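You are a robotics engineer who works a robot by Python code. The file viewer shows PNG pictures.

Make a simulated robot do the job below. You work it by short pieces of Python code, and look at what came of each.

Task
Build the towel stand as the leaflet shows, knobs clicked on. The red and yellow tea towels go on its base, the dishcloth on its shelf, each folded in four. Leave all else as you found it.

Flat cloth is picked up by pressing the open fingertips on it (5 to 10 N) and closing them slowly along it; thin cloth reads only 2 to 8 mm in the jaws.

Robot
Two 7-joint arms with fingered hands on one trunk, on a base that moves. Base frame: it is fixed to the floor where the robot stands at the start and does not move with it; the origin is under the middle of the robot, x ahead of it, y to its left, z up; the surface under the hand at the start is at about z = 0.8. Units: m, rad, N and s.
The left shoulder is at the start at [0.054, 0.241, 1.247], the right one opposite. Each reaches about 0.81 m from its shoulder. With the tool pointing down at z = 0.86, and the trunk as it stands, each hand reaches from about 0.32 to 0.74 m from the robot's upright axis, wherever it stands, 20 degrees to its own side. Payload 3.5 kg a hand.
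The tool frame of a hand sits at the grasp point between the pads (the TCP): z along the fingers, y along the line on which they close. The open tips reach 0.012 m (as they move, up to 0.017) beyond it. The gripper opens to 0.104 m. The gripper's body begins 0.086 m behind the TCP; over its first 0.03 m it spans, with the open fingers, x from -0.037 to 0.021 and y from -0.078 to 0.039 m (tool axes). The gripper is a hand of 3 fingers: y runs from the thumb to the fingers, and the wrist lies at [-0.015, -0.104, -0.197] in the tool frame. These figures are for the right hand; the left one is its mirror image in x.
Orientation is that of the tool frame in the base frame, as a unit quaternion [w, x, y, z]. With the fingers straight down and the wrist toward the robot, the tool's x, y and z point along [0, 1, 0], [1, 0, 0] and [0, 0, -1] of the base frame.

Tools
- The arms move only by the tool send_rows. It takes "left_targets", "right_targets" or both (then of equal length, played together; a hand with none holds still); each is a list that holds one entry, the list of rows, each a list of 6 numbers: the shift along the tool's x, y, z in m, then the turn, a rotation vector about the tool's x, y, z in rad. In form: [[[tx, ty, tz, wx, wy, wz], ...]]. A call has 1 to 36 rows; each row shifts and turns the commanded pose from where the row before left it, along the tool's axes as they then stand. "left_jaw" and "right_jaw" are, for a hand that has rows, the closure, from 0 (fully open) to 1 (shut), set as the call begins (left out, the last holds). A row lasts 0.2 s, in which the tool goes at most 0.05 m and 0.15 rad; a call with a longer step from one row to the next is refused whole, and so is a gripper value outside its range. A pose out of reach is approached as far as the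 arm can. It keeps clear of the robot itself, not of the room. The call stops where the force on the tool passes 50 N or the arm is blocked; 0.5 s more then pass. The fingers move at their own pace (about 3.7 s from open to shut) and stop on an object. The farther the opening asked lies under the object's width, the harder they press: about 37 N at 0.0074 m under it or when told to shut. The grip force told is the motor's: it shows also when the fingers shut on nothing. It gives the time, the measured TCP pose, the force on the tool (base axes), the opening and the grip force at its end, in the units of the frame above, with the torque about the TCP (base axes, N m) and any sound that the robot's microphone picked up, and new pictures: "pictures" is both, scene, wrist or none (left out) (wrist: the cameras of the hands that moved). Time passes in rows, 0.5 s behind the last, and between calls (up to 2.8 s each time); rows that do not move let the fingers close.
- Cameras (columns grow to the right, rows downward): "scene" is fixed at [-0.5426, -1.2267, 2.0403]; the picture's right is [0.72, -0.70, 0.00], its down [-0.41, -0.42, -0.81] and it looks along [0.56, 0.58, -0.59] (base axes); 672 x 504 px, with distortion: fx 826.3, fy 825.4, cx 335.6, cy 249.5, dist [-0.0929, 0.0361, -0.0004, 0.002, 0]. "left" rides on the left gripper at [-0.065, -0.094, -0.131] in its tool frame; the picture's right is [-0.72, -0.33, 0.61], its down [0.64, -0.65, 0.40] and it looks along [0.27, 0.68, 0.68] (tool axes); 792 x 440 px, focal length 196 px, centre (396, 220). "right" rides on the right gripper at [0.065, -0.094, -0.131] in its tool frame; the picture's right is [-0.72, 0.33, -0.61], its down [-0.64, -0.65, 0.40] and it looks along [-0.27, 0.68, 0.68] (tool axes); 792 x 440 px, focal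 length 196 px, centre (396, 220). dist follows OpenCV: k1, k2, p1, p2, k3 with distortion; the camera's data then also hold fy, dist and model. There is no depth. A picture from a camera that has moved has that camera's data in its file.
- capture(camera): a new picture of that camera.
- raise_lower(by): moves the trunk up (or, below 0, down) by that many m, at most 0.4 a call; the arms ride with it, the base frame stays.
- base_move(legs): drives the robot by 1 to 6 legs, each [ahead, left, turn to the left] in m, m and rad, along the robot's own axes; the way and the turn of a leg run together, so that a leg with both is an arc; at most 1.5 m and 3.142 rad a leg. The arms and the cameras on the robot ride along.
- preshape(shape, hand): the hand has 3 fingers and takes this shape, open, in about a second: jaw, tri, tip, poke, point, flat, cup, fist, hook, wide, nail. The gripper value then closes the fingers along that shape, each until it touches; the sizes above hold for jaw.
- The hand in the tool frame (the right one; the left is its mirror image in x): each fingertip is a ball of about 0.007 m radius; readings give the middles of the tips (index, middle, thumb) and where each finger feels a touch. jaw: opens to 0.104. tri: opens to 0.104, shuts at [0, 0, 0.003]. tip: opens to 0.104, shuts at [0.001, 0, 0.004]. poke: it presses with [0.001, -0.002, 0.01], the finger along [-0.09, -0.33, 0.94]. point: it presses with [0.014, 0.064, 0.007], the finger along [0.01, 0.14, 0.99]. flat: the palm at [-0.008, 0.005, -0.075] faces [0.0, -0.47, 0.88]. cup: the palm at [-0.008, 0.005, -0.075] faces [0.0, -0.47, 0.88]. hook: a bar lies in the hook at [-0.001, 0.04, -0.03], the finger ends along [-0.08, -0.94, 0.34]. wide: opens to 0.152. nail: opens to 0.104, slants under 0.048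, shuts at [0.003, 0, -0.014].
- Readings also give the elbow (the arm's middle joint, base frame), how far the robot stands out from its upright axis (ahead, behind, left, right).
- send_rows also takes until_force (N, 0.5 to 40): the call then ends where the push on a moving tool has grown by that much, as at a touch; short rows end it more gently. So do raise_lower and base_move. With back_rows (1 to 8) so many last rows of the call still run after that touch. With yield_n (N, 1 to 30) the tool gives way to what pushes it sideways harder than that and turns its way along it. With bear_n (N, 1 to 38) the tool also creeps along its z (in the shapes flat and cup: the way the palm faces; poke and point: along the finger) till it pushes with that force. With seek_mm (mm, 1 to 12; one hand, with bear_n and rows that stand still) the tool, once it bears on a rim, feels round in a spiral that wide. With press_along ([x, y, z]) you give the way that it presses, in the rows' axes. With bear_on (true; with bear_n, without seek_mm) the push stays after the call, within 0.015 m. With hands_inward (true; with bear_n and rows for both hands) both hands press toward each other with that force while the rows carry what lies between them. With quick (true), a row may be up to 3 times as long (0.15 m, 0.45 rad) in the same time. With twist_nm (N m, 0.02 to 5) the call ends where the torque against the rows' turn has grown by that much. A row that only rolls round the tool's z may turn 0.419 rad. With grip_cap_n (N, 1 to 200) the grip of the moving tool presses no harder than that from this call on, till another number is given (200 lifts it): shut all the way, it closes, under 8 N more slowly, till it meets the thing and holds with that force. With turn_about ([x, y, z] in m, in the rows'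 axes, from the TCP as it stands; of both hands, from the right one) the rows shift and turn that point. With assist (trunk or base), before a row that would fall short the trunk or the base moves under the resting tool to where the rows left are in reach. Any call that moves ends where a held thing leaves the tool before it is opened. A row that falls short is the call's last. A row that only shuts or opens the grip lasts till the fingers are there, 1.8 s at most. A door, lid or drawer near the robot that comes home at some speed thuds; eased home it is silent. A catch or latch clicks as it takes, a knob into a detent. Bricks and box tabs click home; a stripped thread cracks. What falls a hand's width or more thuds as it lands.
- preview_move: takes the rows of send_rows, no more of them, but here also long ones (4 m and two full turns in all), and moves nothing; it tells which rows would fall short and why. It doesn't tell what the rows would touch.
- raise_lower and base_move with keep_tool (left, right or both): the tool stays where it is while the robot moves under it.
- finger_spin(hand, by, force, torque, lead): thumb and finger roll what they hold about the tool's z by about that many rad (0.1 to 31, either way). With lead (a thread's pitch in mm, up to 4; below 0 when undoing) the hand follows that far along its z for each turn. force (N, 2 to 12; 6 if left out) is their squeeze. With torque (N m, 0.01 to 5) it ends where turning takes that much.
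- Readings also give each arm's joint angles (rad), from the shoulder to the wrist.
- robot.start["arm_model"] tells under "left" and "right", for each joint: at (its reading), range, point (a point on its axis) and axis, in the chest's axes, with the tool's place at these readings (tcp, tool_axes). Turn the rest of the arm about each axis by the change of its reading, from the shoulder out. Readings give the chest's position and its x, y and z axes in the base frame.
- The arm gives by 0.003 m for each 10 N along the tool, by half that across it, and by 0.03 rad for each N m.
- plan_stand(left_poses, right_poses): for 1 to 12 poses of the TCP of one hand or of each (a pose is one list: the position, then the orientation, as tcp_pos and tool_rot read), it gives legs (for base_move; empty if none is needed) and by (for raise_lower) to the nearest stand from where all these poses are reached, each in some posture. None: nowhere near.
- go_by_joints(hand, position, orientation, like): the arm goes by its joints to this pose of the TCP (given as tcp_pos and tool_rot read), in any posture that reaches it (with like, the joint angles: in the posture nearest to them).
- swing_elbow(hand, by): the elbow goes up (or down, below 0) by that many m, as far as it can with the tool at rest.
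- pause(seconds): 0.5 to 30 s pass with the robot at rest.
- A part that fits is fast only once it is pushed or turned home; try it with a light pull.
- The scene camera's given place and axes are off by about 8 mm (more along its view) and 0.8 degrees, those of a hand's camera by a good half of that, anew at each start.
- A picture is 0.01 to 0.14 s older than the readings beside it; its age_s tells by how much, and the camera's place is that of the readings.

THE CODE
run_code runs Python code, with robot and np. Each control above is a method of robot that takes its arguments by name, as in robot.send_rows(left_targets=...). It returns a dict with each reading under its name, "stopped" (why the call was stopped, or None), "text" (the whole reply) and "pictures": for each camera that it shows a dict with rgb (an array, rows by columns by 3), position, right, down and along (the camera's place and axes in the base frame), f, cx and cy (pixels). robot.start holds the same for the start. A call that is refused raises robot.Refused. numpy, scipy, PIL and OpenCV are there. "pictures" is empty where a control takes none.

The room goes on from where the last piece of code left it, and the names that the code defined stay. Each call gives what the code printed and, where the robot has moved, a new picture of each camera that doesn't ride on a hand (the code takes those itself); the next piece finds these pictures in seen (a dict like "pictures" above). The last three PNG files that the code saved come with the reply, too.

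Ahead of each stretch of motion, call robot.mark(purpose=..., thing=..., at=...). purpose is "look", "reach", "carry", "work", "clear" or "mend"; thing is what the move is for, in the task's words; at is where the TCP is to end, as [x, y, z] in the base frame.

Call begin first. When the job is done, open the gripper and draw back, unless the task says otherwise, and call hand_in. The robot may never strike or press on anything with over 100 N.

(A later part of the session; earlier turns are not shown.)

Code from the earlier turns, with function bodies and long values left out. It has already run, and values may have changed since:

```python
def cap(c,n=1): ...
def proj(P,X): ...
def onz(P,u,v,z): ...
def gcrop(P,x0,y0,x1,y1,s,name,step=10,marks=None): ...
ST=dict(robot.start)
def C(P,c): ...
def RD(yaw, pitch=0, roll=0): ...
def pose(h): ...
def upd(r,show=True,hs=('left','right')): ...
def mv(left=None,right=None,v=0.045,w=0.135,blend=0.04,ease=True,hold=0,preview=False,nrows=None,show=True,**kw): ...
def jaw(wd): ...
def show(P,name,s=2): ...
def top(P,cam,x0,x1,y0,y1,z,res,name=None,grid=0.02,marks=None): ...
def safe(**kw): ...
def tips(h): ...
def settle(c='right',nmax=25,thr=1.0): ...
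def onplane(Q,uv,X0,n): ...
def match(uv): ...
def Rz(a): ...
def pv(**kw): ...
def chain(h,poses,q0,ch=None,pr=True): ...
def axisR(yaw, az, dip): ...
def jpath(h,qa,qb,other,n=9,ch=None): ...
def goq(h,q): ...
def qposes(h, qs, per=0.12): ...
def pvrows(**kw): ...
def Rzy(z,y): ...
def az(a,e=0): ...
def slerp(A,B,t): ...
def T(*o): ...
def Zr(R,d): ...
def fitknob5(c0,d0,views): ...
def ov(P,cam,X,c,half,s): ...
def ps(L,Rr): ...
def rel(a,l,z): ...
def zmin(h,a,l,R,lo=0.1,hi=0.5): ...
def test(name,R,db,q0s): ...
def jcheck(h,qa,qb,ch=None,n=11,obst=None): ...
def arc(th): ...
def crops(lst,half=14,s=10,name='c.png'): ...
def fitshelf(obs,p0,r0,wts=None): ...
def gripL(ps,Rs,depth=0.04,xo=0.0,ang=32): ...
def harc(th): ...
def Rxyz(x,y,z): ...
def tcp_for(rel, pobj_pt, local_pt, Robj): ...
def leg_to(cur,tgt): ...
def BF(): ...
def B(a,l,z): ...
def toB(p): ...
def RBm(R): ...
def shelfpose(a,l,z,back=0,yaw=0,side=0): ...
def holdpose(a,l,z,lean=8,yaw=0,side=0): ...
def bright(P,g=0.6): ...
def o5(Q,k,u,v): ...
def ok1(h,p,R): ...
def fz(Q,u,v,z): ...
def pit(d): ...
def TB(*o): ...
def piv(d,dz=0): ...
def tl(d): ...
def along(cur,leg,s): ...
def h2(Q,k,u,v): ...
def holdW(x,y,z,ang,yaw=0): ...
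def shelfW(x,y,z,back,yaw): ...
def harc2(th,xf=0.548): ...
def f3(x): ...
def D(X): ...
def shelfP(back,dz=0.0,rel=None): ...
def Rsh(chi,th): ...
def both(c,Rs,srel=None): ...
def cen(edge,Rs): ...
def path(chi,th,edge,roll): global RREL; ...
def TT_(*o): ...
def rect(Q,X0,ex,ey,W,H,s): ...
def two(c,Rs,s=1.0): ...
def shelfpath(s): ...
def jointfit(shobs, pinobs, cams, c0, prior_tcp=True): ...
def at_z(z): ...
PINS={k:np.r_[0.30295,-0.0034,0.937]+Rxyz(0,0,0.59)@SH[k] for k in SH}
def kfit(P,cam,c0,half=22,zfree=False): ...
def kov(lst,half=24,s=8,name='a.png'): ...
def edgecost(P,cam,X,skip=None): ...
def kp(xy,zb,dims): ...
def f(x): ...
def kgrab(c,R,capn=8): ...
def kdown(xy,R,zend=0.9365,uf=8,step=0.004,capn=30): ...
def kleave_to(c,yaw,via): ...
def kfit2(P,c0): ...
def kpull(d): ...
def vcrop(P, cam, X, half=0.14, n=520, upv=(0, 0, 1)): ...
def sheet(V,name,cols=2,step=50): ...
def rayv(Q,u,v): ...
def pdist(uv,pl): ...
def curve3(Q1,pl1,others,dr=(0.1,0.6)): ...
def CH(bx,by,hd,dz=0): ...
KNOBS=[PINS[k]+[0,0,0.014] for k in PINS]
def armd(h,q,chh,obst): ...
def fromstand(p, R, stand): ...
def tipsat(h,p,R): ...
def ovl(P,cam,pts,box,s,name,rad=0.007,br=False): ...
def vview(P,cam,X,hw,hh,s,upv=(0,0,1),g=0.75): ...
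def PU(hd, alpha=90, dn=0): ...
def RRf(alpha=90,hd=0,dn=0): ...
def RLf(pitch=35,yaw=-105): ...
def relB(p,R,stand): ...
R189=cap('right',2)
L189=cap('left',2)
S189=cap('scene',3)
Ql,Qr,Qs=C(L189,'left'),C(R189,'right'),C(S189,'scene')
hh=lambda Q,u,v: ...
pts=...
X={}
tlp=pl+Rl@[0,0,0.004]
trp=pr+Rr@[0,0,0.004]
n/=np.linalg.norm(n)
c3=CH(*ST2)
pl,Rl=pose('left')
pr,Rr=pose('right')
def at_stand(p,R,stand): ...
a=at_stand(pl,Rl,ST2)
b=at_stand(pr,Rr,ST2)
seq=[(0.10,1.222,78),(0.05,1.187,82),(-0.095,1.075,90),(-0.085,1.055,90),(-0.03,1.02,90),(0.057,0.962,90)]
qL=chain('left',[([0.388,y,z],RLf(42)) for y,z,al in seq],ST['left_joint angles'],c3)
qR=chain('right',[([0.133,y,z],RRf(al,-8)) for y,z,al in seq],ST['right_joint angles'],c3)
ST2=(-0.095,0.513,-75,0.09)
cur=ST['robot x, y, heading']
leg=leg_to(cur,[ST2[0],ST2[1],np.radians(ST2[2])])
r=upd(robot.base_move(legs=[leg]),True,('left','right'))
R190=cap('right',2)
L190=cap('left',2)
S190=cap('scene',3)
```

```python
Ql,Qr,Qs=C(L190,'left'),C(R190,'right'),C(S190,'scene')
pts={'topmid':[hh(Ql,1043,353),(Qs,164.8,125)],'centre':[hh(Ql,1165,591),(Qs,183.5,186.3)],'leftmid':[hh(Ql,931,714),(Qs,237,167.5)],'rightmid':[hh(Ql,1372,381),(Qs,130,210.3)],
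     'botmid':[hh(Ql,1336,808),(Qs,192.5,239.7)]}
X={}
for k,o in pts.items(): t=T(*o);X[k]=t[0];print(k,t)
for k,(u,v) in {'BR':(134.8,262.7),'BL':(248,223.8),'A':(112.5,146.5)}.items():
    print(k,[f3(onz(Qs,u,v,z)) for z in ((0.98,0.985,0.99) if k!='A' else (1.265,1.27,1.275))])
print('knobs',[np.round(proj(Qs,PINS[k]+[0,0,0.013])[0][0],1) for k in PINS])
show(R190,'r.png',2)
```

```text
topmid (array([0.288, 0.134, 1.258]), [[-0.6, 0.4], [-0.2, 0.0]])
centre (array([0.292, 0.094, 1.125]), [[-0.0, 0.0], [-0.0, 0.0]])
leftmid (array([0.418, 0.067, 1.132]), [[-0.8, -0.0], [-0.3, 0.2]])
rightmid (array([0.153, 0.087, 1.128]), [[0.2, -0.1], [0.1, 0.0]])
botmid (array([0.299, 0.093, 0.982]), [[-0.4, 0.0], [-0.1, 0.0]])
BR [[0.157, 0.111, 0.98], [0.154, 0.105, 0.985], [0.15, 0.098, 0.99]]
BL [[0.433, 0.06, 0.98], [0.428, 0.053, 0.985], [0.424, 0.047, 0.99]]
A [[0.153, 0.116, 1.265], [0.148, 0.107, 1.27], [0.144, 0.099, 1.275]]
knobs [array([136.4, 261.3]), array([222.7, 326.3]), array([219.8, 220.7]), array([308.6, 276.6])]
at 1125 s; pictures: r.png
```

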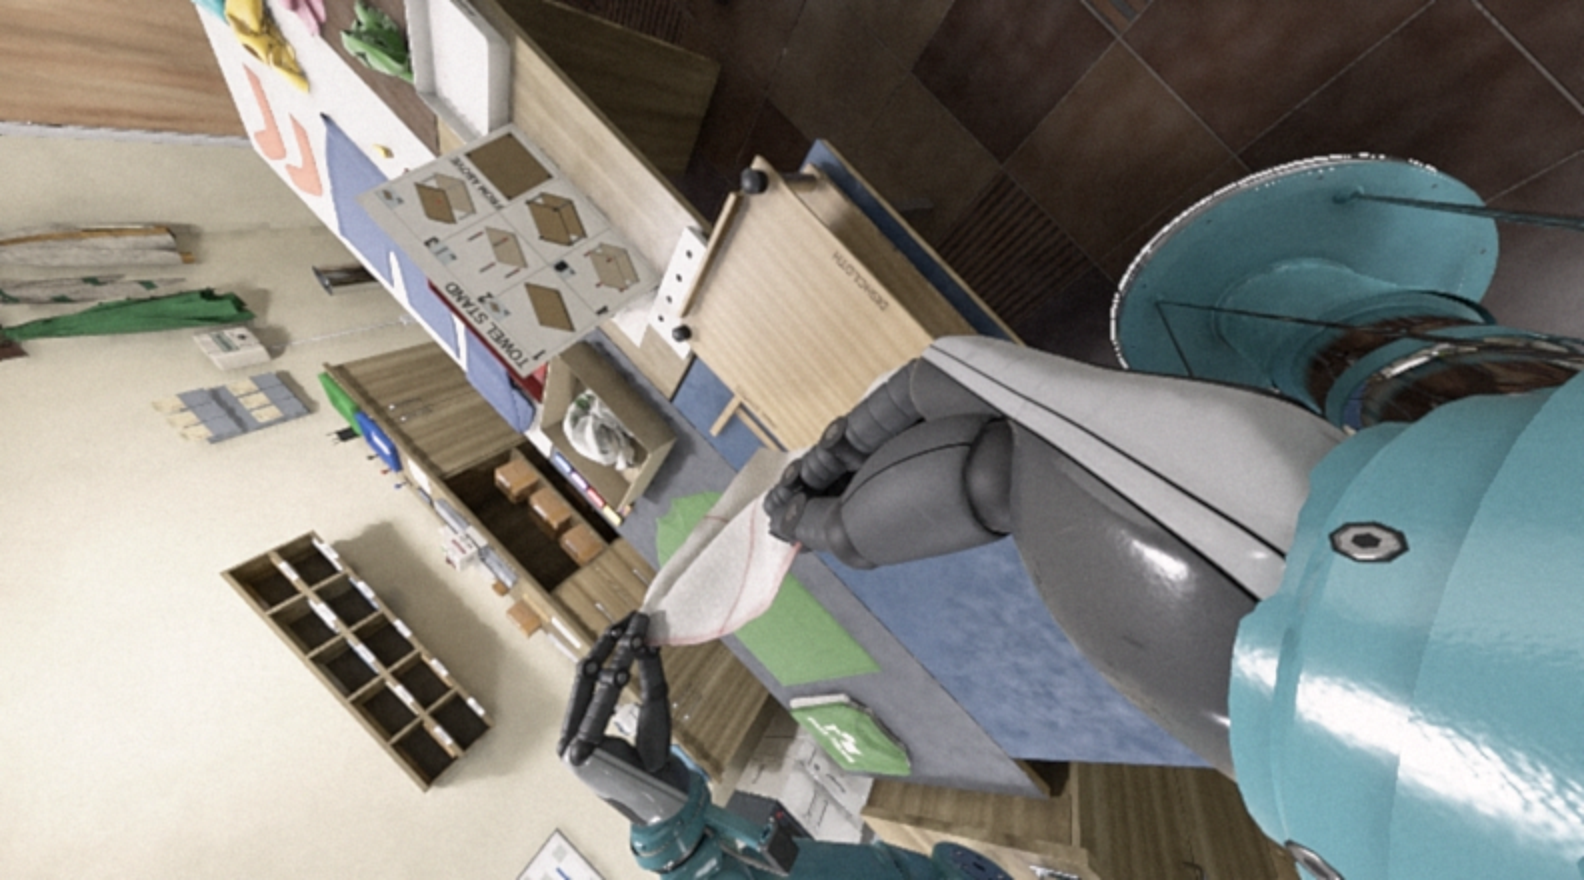

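```python
XR,XL=0.124,0.377
seq=[(0.117,1.232,75,42),(0.045,1.194,80,42),(-0.092,1.082,90,40)]
WL=[(np.array([XL,y,z]),RLf(pt)) for y,z,al,pt in seq];WR=[(np.array([XR,y,z]),RRf(al,-8)) for y,z,al,pt in seq]
robot.mark(purpose='work',thing='dishcloth',at=[float(v) for v in WL[-1][0]])
r=safe(left=WL,right=WR,v=0.018,w=0.1,blend=0.012)
print(r['left_joint angles'],r['right_joint angles'],r['left_fingertips'],r['right_fingertips'])
settle('left')
R191=cap('right',2);L191=cap('left',2);S191=cap('scene',3)
show(L191,'l.png',2);gcrop(S191,110,150,340,360,5,'s.png',20);show(R191,'r.png',2)
```

```text
t 1129.0 stopped: None
  left [ 0.3763 -0.0924  1.083 ] yaw -105.3 z [-0.17 -0.62 -0.76] F [1.3, 1.6, -1.2] w 0.0 g 27.6
  right [ 0.1235 -0.0924  1.0819] yaw -112.4 z [ 0.99 -0.14 -0.  ] F [2.7, -0.3, 1.9] w 0.0 g 27.8
  | left joints allow a turn about the tool's z of: [0.175, -0.175] | right joints allow a turn about the tool's z of: [0.349, -2.094]
[0.904, 0.415, -0.237, 0.754, 1.648, -0.728, -1.272] [0.927, -0.003, -0.504, 0.906, 1.065, -1.059, 2.243] [[-0.006, 0.0012, 0.0042], [0.011, 0.0009, 0.0051], [0.0021, -0.0056, 0.0045]] [[0.0058, 0.0034, 0.0034], [-0.0098, -0.0021, 0.0031], [-0.0001, -0.0012, 0.0023]]
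settled after 3 t None 0
at 1129 s; pictures: scene, l.png, s.png, r.png
```

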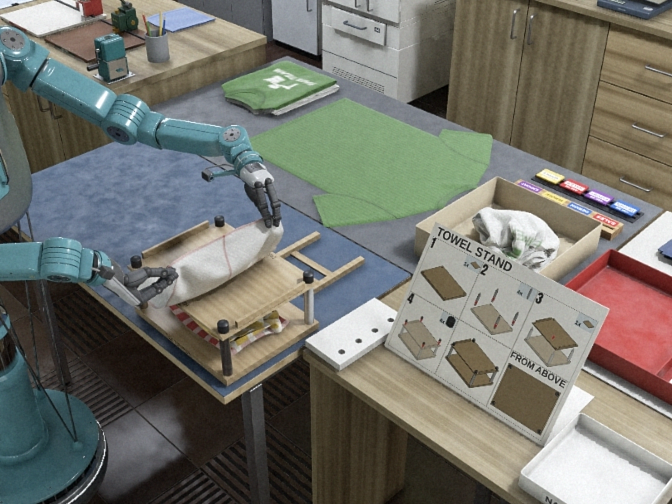

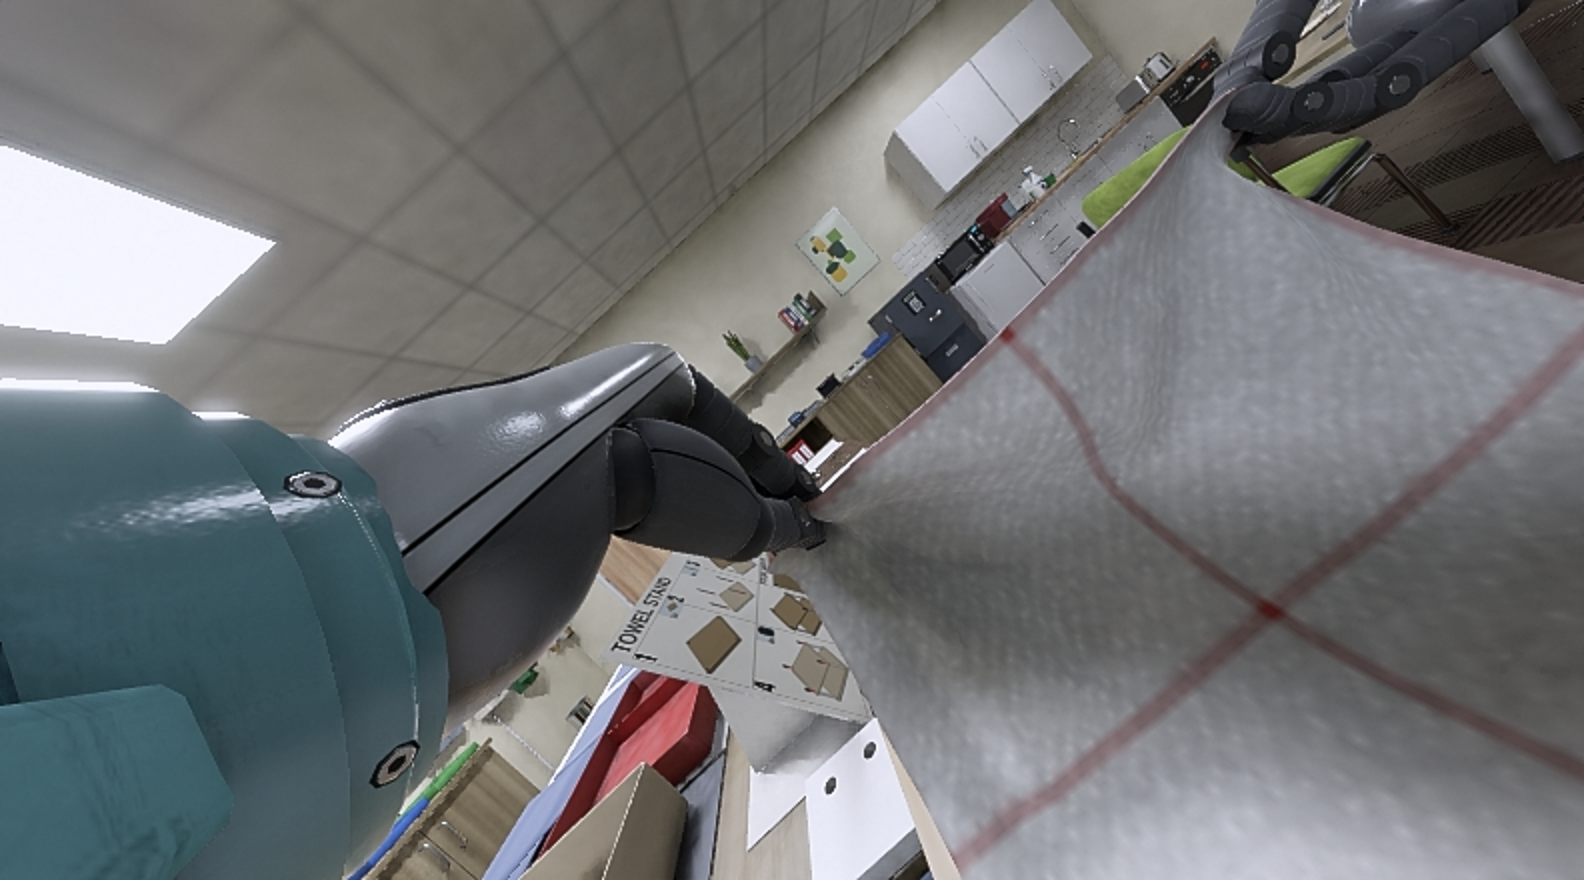

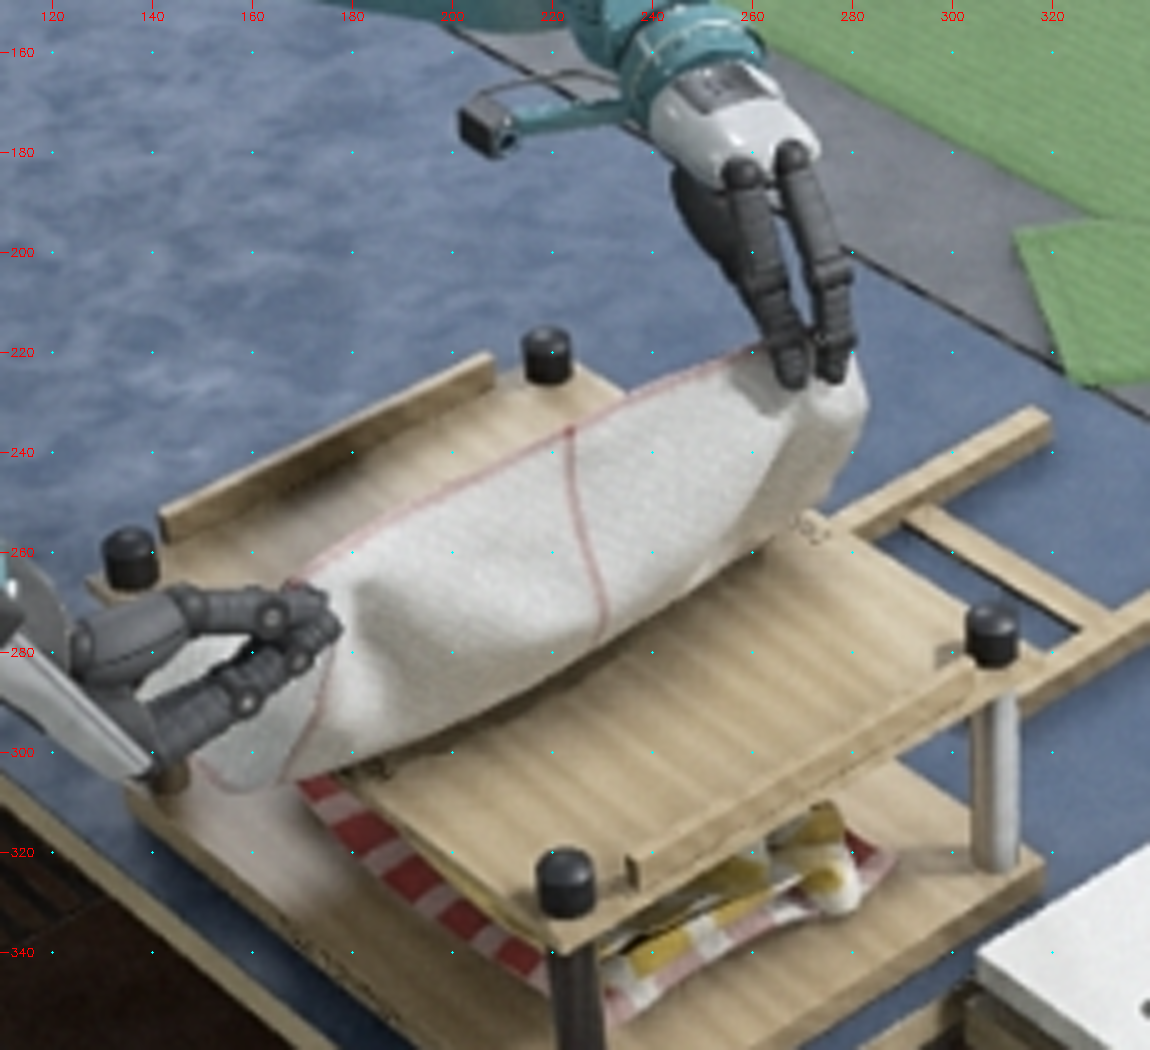

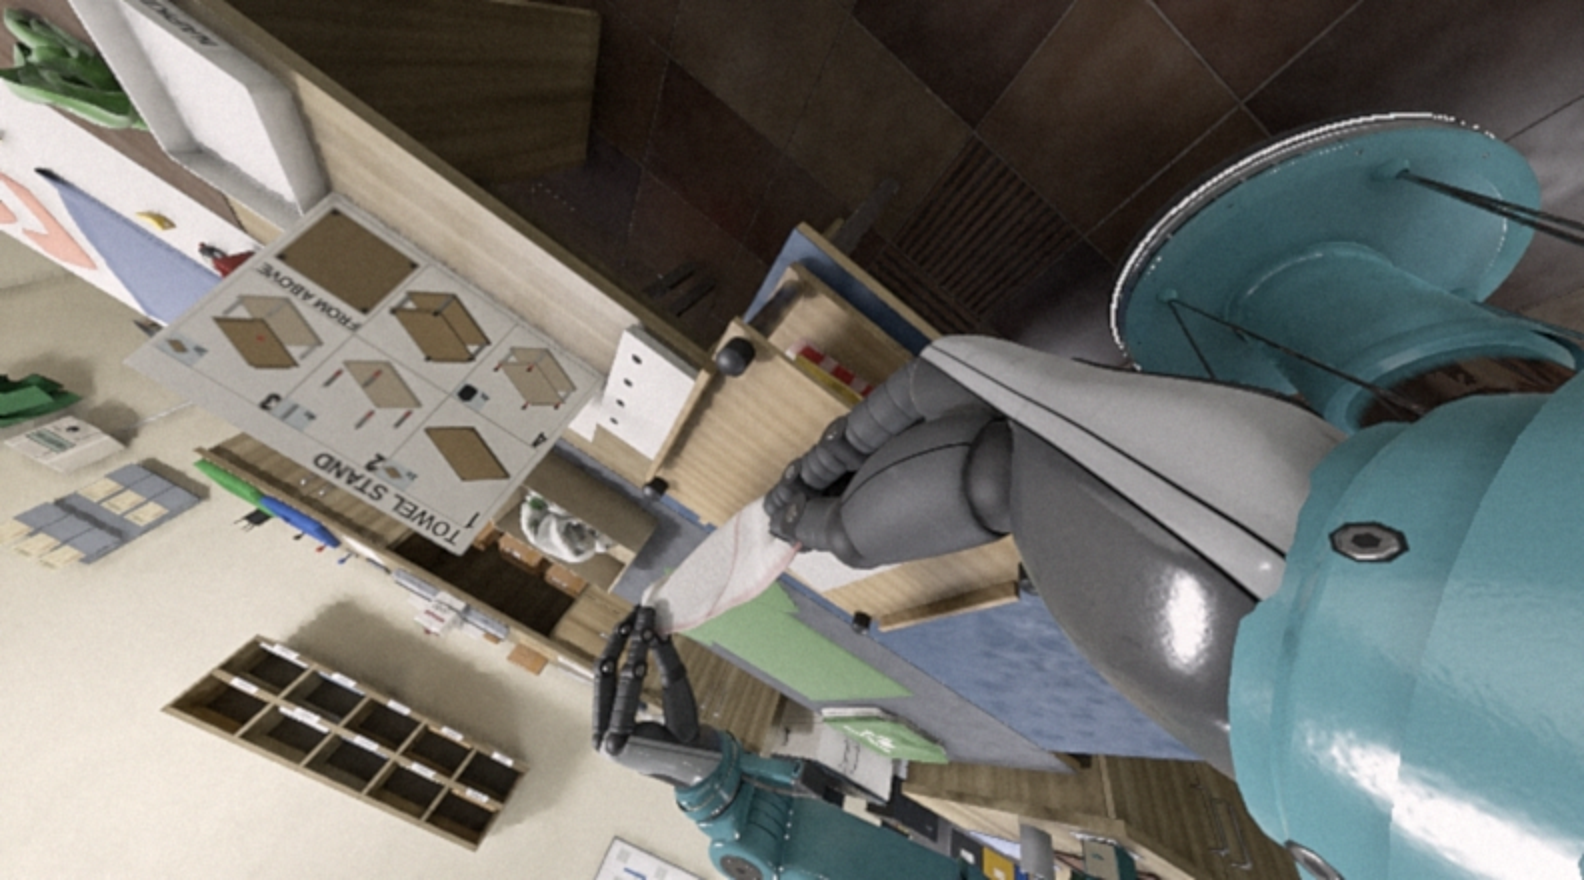

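```python
R191=cap('right',4);Qr=C(R191,'right');Qs=C(S191,'scene');Ql=C(L191,'left')
gcrop(R191,380,260,470,320,12,'a.png',5)
top(R191,'right',0.14,0.48,-0.02,0.20,0.94,0.0004,'b.png',0.02)
print([np.round(proj(Qr,PINS[k]+[0,0,0.013])[0][0],1) for k in PINS])
print('topmid',T(hh(Ql,1007,334),(Qs,223.6,235.5)))
print('centre',[f3(onz(Ql,635,304.5,z)) for z in (0.95,0.96,0.97,0.98)])
```

```text
[array([515.4, 287.7]), array([367.3, 177.1]), array([429.8, 310.2]), array([327.1, 243. ])]
topmid (array([ 0.272, -0.068,  1.086]), [[-0.4, 0.2], [-0.1, 0.0]])
centre [[0.273, -0.052, 0.95], [0.278, -0.044, 0.96], [0.282, -0.037, 0.97], [0.287, -0.03, 0.98]]
at 1129 s; pictures: a.png, b.png
```

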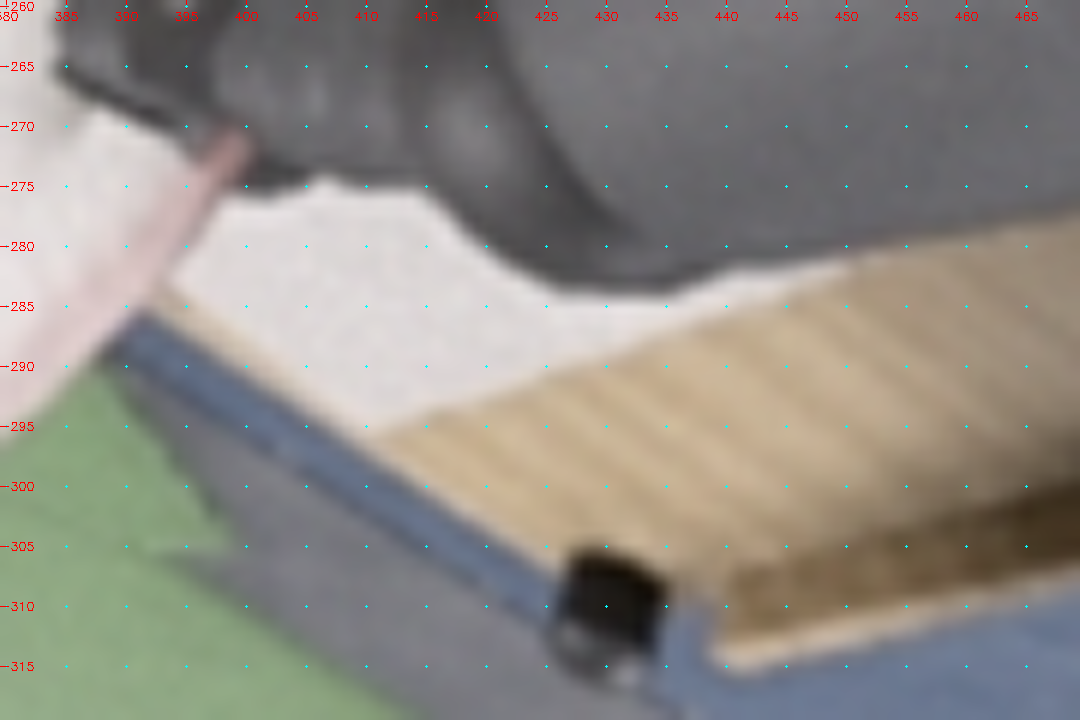

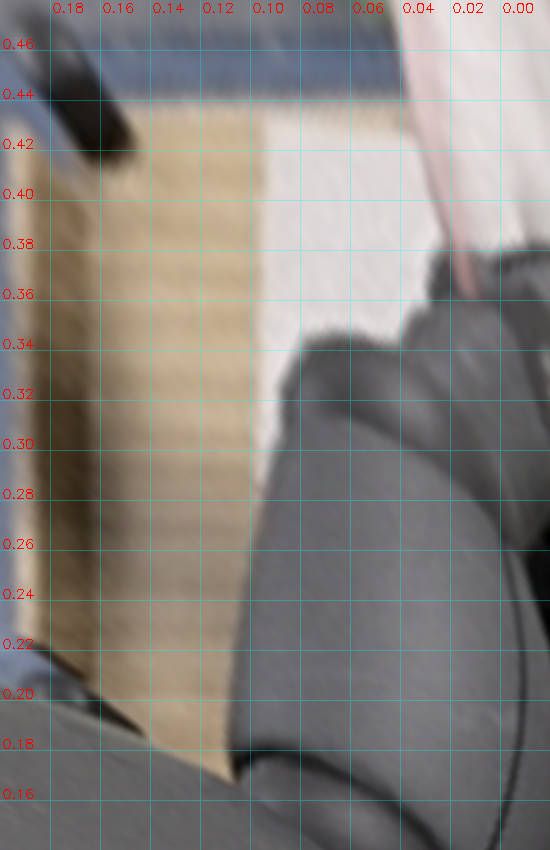

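```python
seq=[(0.002,-0.075,1.06,40),(0.006,-0.02,1.034,38),(0.010,0.045,0.994,34),(0.012,0.083,0.966,31)]
WL=[(np.array([XL+dx,y,z]),RLf(pt,-102)) for dx,y,z,pt in seq];WR=[(np.array([XR+dx,y,z-0.002]),RRf(90,-6)) for dx,y,z,pt in seq]
robot.mark(purpose='work',thing='dishcloth',at=[float(v) for v in WL[-1][0]])
r=safe(left=WL,right=WR,v=0.016,w=0.1,blend=0.015)
print(r['left_joint angles'],r['right_joint angles'],r['left_fingertips'],r['right_fingertips'])
settle('left')
R192=cap('right',2);L192=cap('left',2);S192=cap('scene',3)
show(L192,'l.png',2);gcrop(S192,90,150,340,360,5,'s.png',20);show(R192,'r.png',2)
```

```text
t 1133.3 stopped: None
  left [0.3878 0.0833 0.9661] yaw -101.8 z [-0.1  -0.5  -0.86] F [1.7, 0.7, -0.9] w 0.0 g 28.4
  right [0.1357 0.0837 0.965 ] yaw -3.0 z [ 0.99 -0.11  0.  ] F [2.5, -1.5, 1.9] w 0.0 g 27.7
  | left joints allow a turn about the tool's z of: [2.269, -0.175] | right joints allow a turn about the tool's z of: [1.222, -1.047]
[0.218, 0.696, -0.148, 1.391, 1.628, -0.576, -1.03] [0.389, 0.04, -0.663, 1.421, 0.796, -0.897, 2.429] [[-0.006, 0.0012, 0.0042], [0.011, 0.0009, 0.0051], [0.0021, -0.0056, 0.0045]] [[0.0058, 0.0034, 0.0034], [-0.0098, -0.0021, 0.0031], [-0.0001, -0.0012, 0.0023]]
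settled after 1 t None 0
at 1133 s; pictures: scene, l.png, s.png, r.png
```

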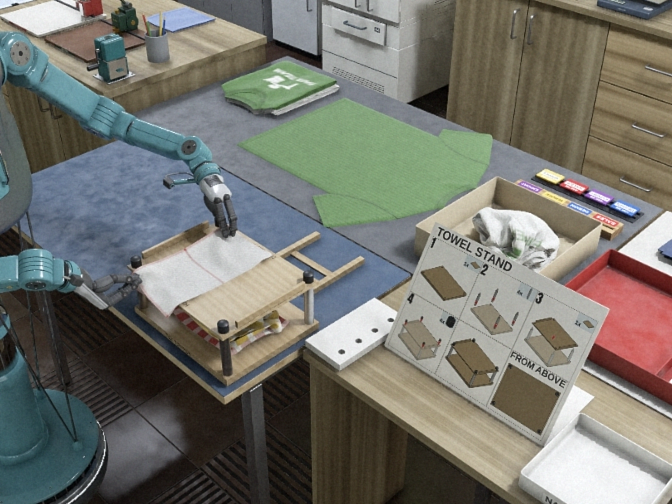

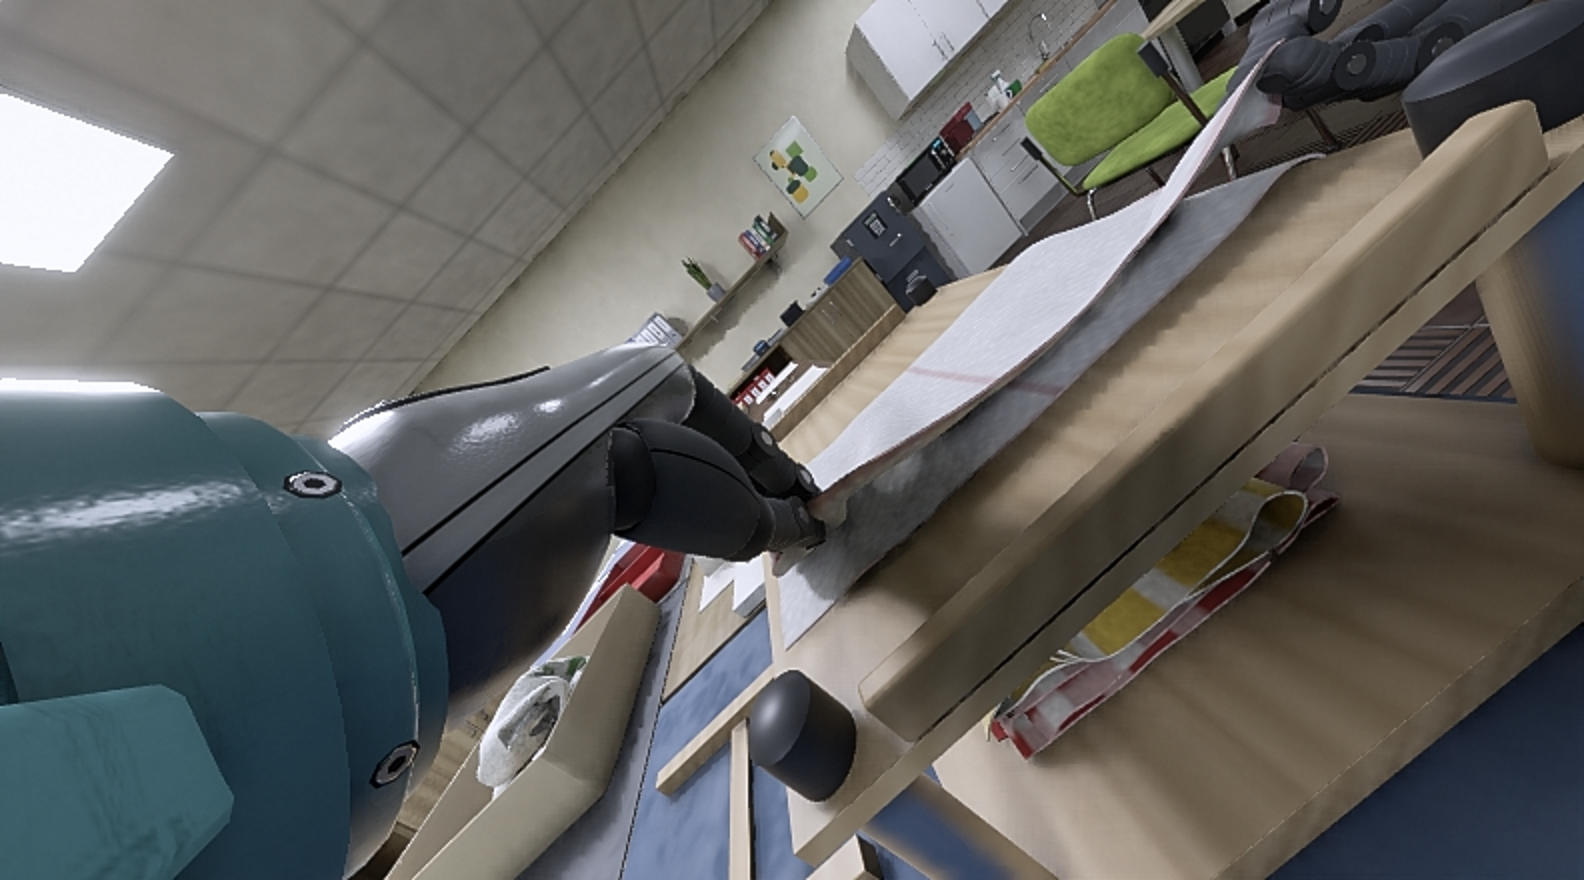

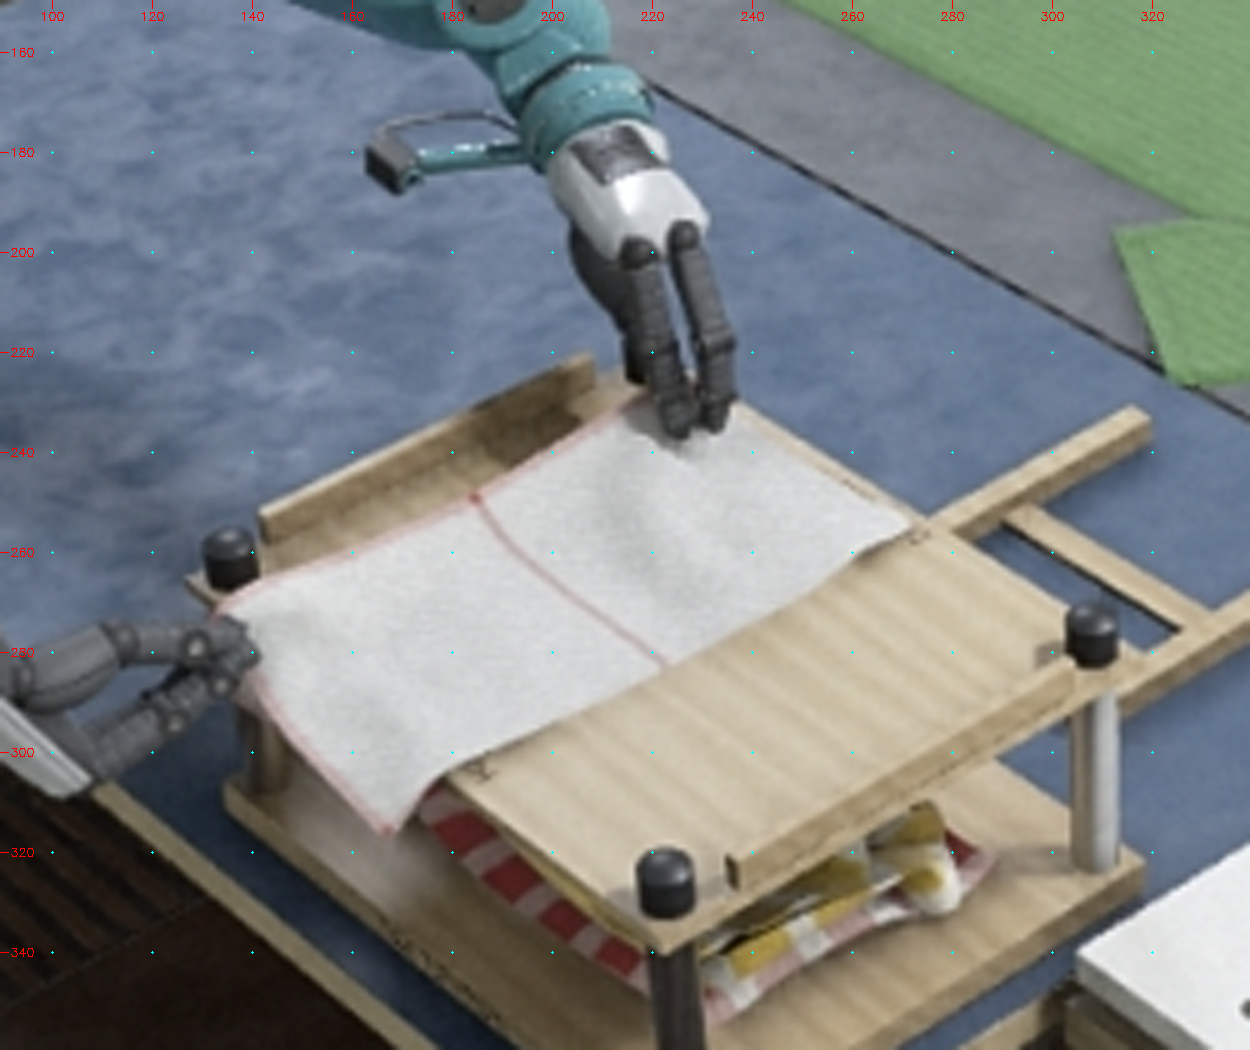

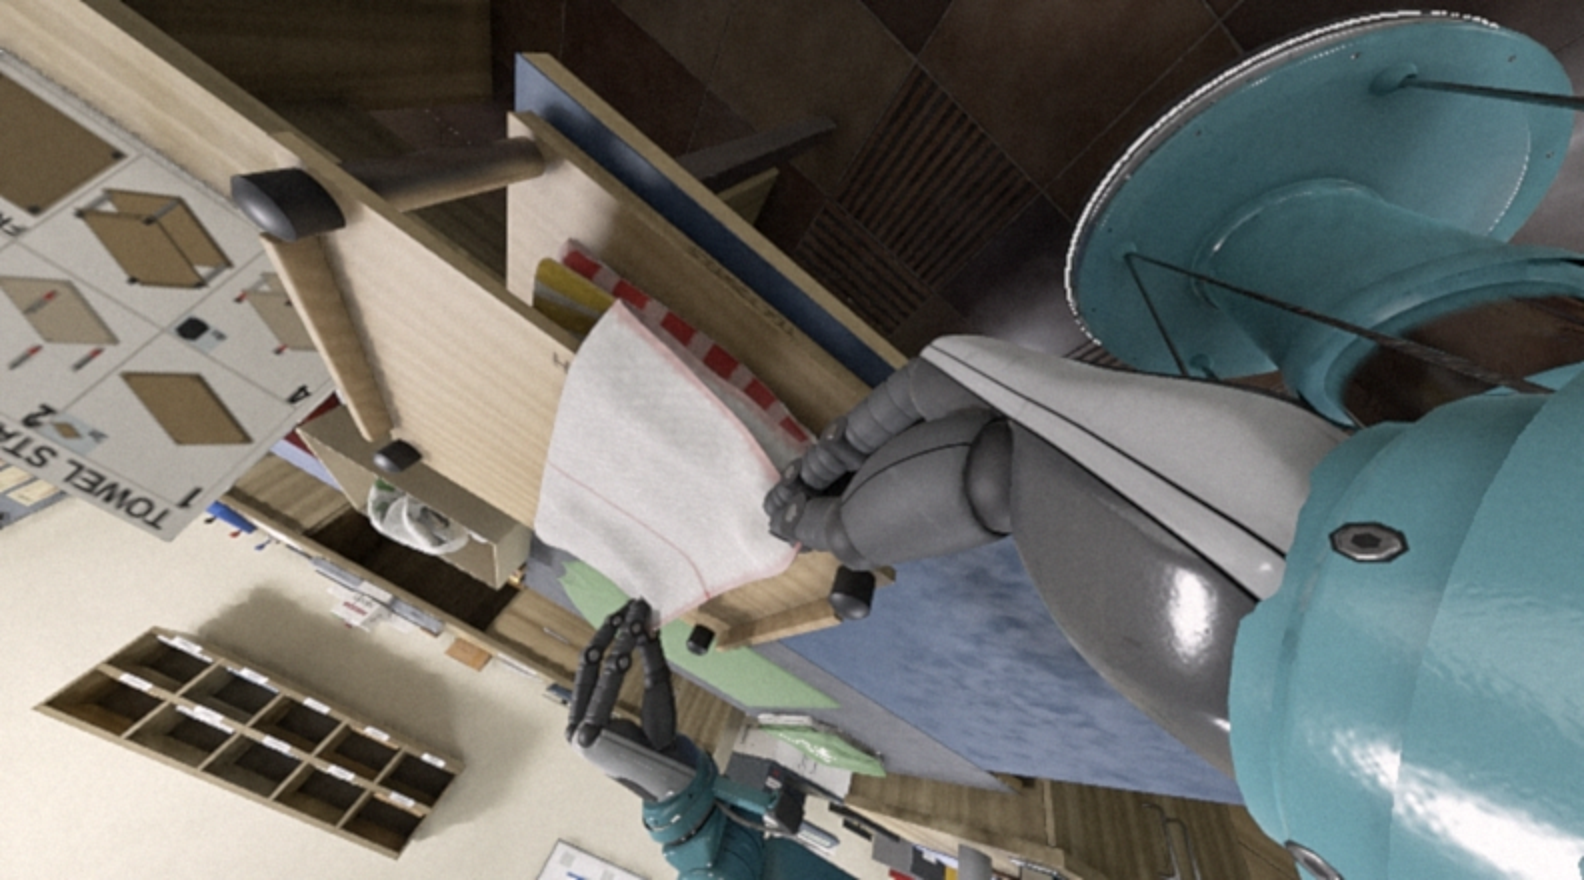

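```python
Ql,Qr,Qs=C(L192,'left'),C(R192,'right'),C(S192,'scene')
print('upper mid',T((Qs,184.7,249),hh(Qr,708,599),hh(Ql,996,383)))
print('lower mid',onz(Ql,1061/2-.5,391/2-.5,0.940),'lower far corner',onz(Ql,786/2-.5,650/2-.5,0.940),'lower near',onz(Ql,1290/2,168/2,0.94))
print('fold near end',T((Qs,167,316),hh(Qr,619,300)),'fold mid',T((Qs,223,282.5),hh(Qr,546,461)),'fold far',T((Qs,273.5,253.5),hh(Qr,534,530)))
print('A tip',T((Qs,133,271.5),hh(Ql,1283,41)))
print('knob check',T((Qs,222.8,322),hh(Qr,255,203)),T((Qs,308,272),hh(Qr,385,458)))
ovl(L192,'left',[],(370,215,500,335),8,'a.png',br=True);ovl(L192,'left',[],(560,0,720,130),7,'b.png',br=True)
```

```text
upper mid (array([0.291, 0.107, 0.957]), [[2.3, -1.5], [-0.5, -1.2], [9.4, -3.9]])
lower mid [0.28176739 0.10776386 0.94      ] lower far corner [0.42655605 0.10902534 0.94      ] lower near [0.16992715 0.10447598 0.94      ]
fold near end (array([ 0.136, -0.03 ,  0.925]), [[-0.1, 0.3], [-0.3, 0.7]]) fold mid (array([ 0.282, -0.037,  0.942]), [[0.0, -0.1], [0.0, -0.2]]) fold far (array([ 0.429, -0.034,  0.944]), [[0.1, 0.5], [-0.1, 0.7]])
A tip (array([0.141, 0.095, 0.973]), [[0.0, 0.0], [0.0, -0.0]])
knob check (array([ 0.186, -0.161,  0.96 ]), [[-0.2, 0.7], [-0.6, 1.7]]) (array([ 0.422, -0.158,  0.96 ]), [[0.0, 1.4], [-0.6, 1.8]])
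at 1133 s; pictures: a.png, b.png
```

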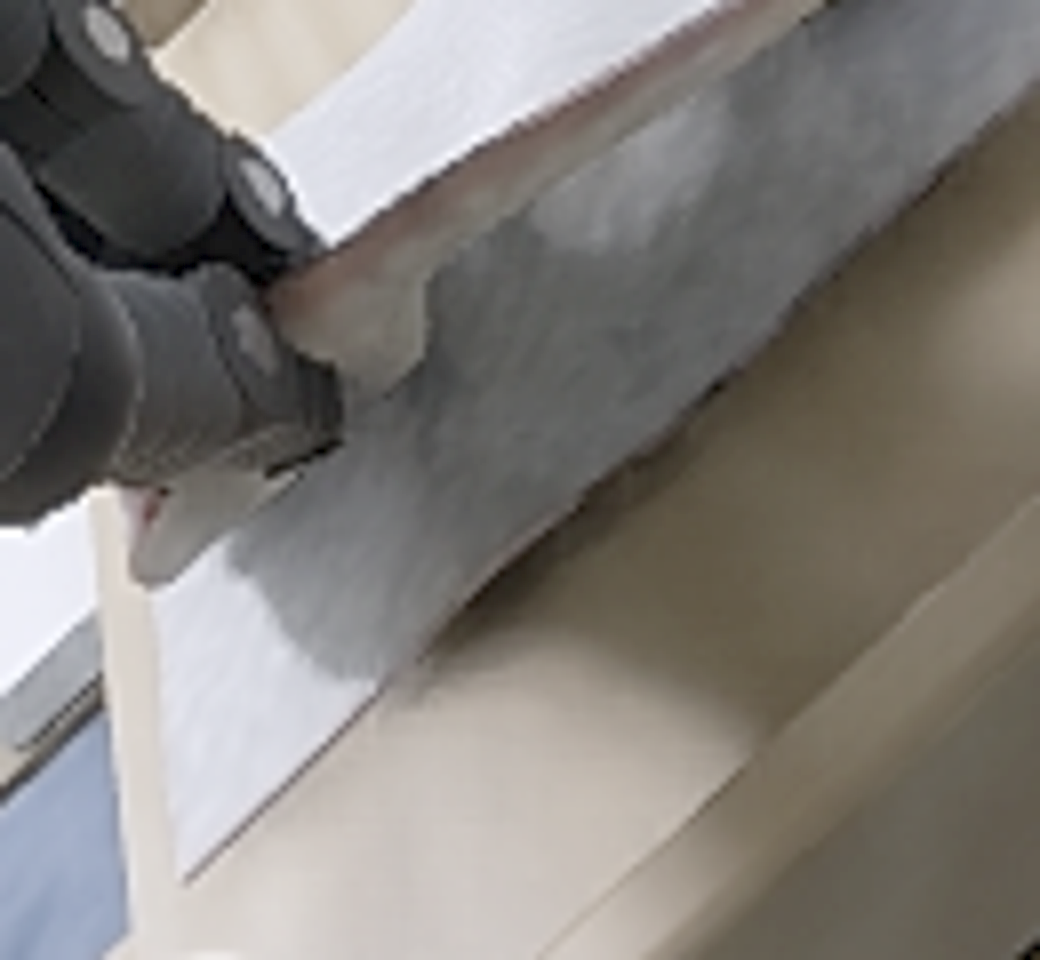

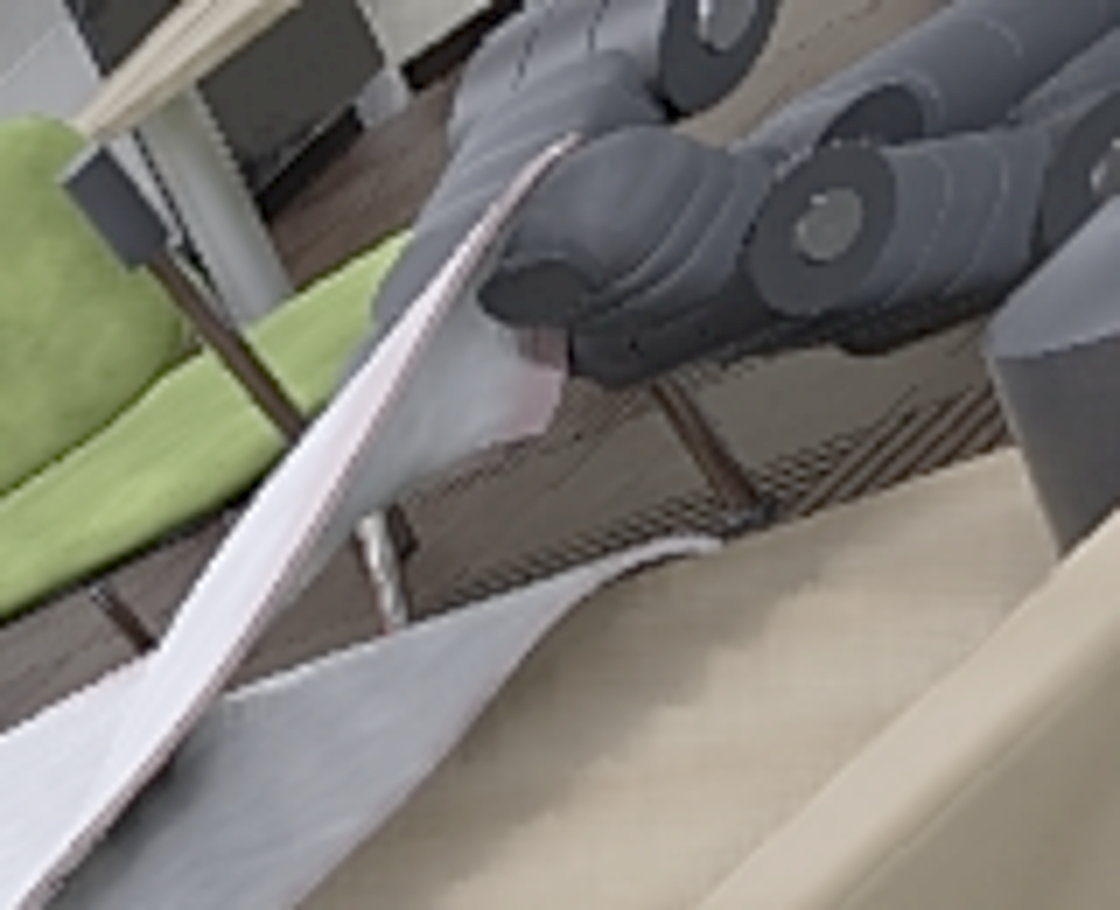

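```python
ST3=(-0.27,0.035,0,0.0);c4=CH(*ST3)
for hd,pt in [(45,55),(60,55),(60,65),(70,55)]:
    print('== heading',hd,'pitch',pt)
    seqL=[([0.10,0.15,0.95],RD(-hd,pt)),([0.15,0.087,0.935],RD(-hd,pt)),([0.12,0.087,0.96],RD(-hd,pt)),([0.22,0.087,1.05],slerp(RD(-hd,pt),RD(0,-8,-40),0.55)),([0.365,0.087,0.963],RD(0,-8,-40))]
    _=chain('left',seqL,[0.0,0.6,-0.2,1.9,0.8,-0.6,0.0],c4)
```

```text
== heading 45 pitch 55
[0.1  0.15 0.95] [-0.16  0.87 -0.56  2.14  0.56  0.21 -0.03] 0.0 0.0 elbow [-0.25  0.5   1.05] forearm down 15
[0.15  0.087 0.935] [ 0.08  0.63 -0.7   1.97  0.52  0.08 -0.06] 0.0 0.0 elbow [-0.2   0.44  1.  ] forearm down 8
[0.12  0.087 0.96 ] [-0.06  0.63 -0.61  2.14  0.5  -0.01 -0.09] 0.0 0.0 elbow [-0.23  0.44  1.  ] forearm down 3
[0.22  0.087 1.05 ] [ 0.46  0.37 -0.44  2.16  0.54 -1.09  0.62] 0.0 0.0 elbow [-0.09  0.38  1.  ] forearm down -35
[0.365 0.087 0.963] [ 0.89  0.11 -0.39  1.13  0.74 -1.13  0.57] 0.0 0.0 elbow [0.02 0.3  1.07] forearm down -11
== heading 60 pitch 55
[0.1  0.15 0.95] [-0.21  0.21  0.09  2.    1.76 -1.04 -1.43] 0.0 0.0 elbow [-0.28  0.35  0.97] forearm down -2
[0.15  0.087 0.935] [-0.03  0.1  -0.06  1.83  1.62 -0.96 -1.43] 0.0 0.0 elbow [-0.23  0.31  0.95] forearm down -2
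[0.12  0.087 0.96 ] [-0.13  0.12 -0.06  2.01  1.57 -0.95 -1.33] 0.0 0.0 elbow [-0.25  0.31  0.96] forearm down -6
[0.22  0.087 1.05 ] [ 0.35 -0.2   0.03  2.09  0.61 -1.44 -0.07] 0.0 0.0 elbow [-0.11  0.22  0.98] forearm down -38
[0.365 0.087 0.963] [ 0.85 -0.17  0.09  1.13  0.37 -1.29  0.29] 0.0 0.0 elbow [0.01 0.23 1.06] forearm down -12
== heading 60 pitch 65
[0.1  0.15 0.95] [-0.18  0.05  0.2   1.86  1.88 -1.22 -1.61] 0.0 0.0 elbow [-0.27  0.3   0.96] forearm down 4
[0.15  0.087 0.935] [-0.03 -0.05  0.08  1.69  1.76 -1.14 -1.67] 0.0 0.0 elbow [-0.23  0.27  0.95] forearm down 6
[0.12  0.087 0.96 ] [-0.13 -0.05  0.07  1.88  1.74 -1.12 -1.58] 0.0 0.0 elbow [-0.26  0.27  0.95] forearm down 1
[0.22  0.087 1.05 ] [ 0.31 -0.37  0.16  2.11  0.59 -1.45 -0.25] 0.0 0.0 elbow [-0.13  0.17  0.99] forearm down -32
[0.365 0.087 0.963] [ 0.86 -0.25  0.22  1.13  0.27 -1.32  0.21] 0.0 0.0 elbow [0.01 0.21 1.06] forearm down -11
== heading 70 pitch 55
[0.1  0.15 0.95] [-0.09  0.25  0.08  1.89  1.82 -1.22 -1.42] 0.0 0.0 elbow [-0.24  0.36  0.96] forearm down -3
[0.15  0.087 0.935] [ 0.09  0.14 -0.06  1.71  1.69 -1.14 -1.45] 0.0 0.0 elbow [-0.19  0.32  0.96] forearm down -1
[0.12  0.087 0.96 ] [-0.01  0.16 -0.05  1.89  1.66 -1.12 -1.35] 0.0 0.0 elbow [-0.22  0.32  0.96] forearm down -7
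[0.22  0.087 1.05 ] [ 0.38 -0.13  0.03  2.04  0.74 -1.43 -0.08] 0.0 0.0 elbow [-0.11  0.24  0.98] forearm down -37
[0.365 0.087 0.963] [ 0.85 -0.14  0.04  1.13  0.41 -1.28  0.32] 0.0 0.0 elbow [0.01 0.24 1.06] forearm down -12
at 1133 s; pictures: none, as the robot has not moved
```

```python
pl,Rl=pose('left');pr,Rr=pose('right')
robot.mark(purpose='work',thing='dishcloth',at=[0.389,0.086,0.961])
r=mv(left=[(np.array([0.389,0.086,0.961]),Rl)],right=[(np.array([0.136,0.088,0.956]),Rr)],nrows=2)
robot.mark(purpose='clear',thing='dishcloth',at=[0.392,0.135,1.0])
r=upd(robot.send_rows(left_targets=[[[0.]*6]],right_targets=[[[0.]*6]],left_jaw=jaw(0.018),right_jaw=jaw(0.018)),True,('left','right'))
pl,Rl=pose('left');pr,Rr=pose('right')
r=safe(left=[(pl+[0.003,0.022,0.007],Rl),(pl+[0.005,0.045,0.04],Rl)],right=[(pr+[-0.022,0.002,0],Rr),(pr+[-0.05,0.008,0.012],Rr)],v=0.016,blend=0.008)
settle('left')
R193=cap('right',2);L193=cap('left',2);S193=cap('scene',3)
gcrop(S193,90,150,340,360,5,'s.png',20);show(R193,'r.png',2);show(L193,'l.png',2)
```

```text
t 1134.1 stopped: None
  left [0.3887 0.0858 0.9611] yaw -101.8 z [-0.1  -0.5  -0.86] F [0.9, 0.8, -1.3] w 0.0 g 27.9
  right [0.1361 0.0883 0.9557] yaw 15.4 z [ 0.99 -0.1   0.  ] F [2.3, -1.1, 2.3] w 0.0 g 27.7
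  | left joints allow a turn about the tool's z of: [2.269, -0.175] | right joints allow a turn about the tool's z of: [1.222, -1.047]
t 1135.3 stopped: None
  left [0.3889 0.0858 0.9612] yaw -101.8 z [-0.1  -0.5  -0.86] F [1.1, 0.9, -1.1] w 0.0183 g 0.0
  right [0.1362 0.0883 0.9559] yaw -3.0 z [ 0.99 -0.11  0.  ] F [2.8, -1.0, 2.3] w 0.0202 g 0.1
  | left_mean force: [1.08, 0.75, -1.21] | right_mean force: [2.61, -0.97, 2.25] | left joints allow a turn about the tool's z of: [2.269, -0.175] | right joints allow a turn about the tool's z of: [1.222, -1.047]
t 1137.1 stopped: None
  left [0.3939 0.1307 1.001 ] yaw -101.8 z [-0.1  -0.5  -0.86] F [1.5, 0.5, -1.5] w 0.018 g 0.0
  right [0.086  0.0963 0.9679] yaw 15.4 z [ 0.99 -0.1   0.  ] F [2.6, -1.3, 2.3] w 0.0198 g 0.1
  | left joints allow a turn about the tool's z of: [2.793, -0.175] | right joints allow a turn about the tool's z of: [1.571, -1.396]
settled after 1 t None 0
at 1138 s; pictures: scene, s.png, r.png, l.png
```

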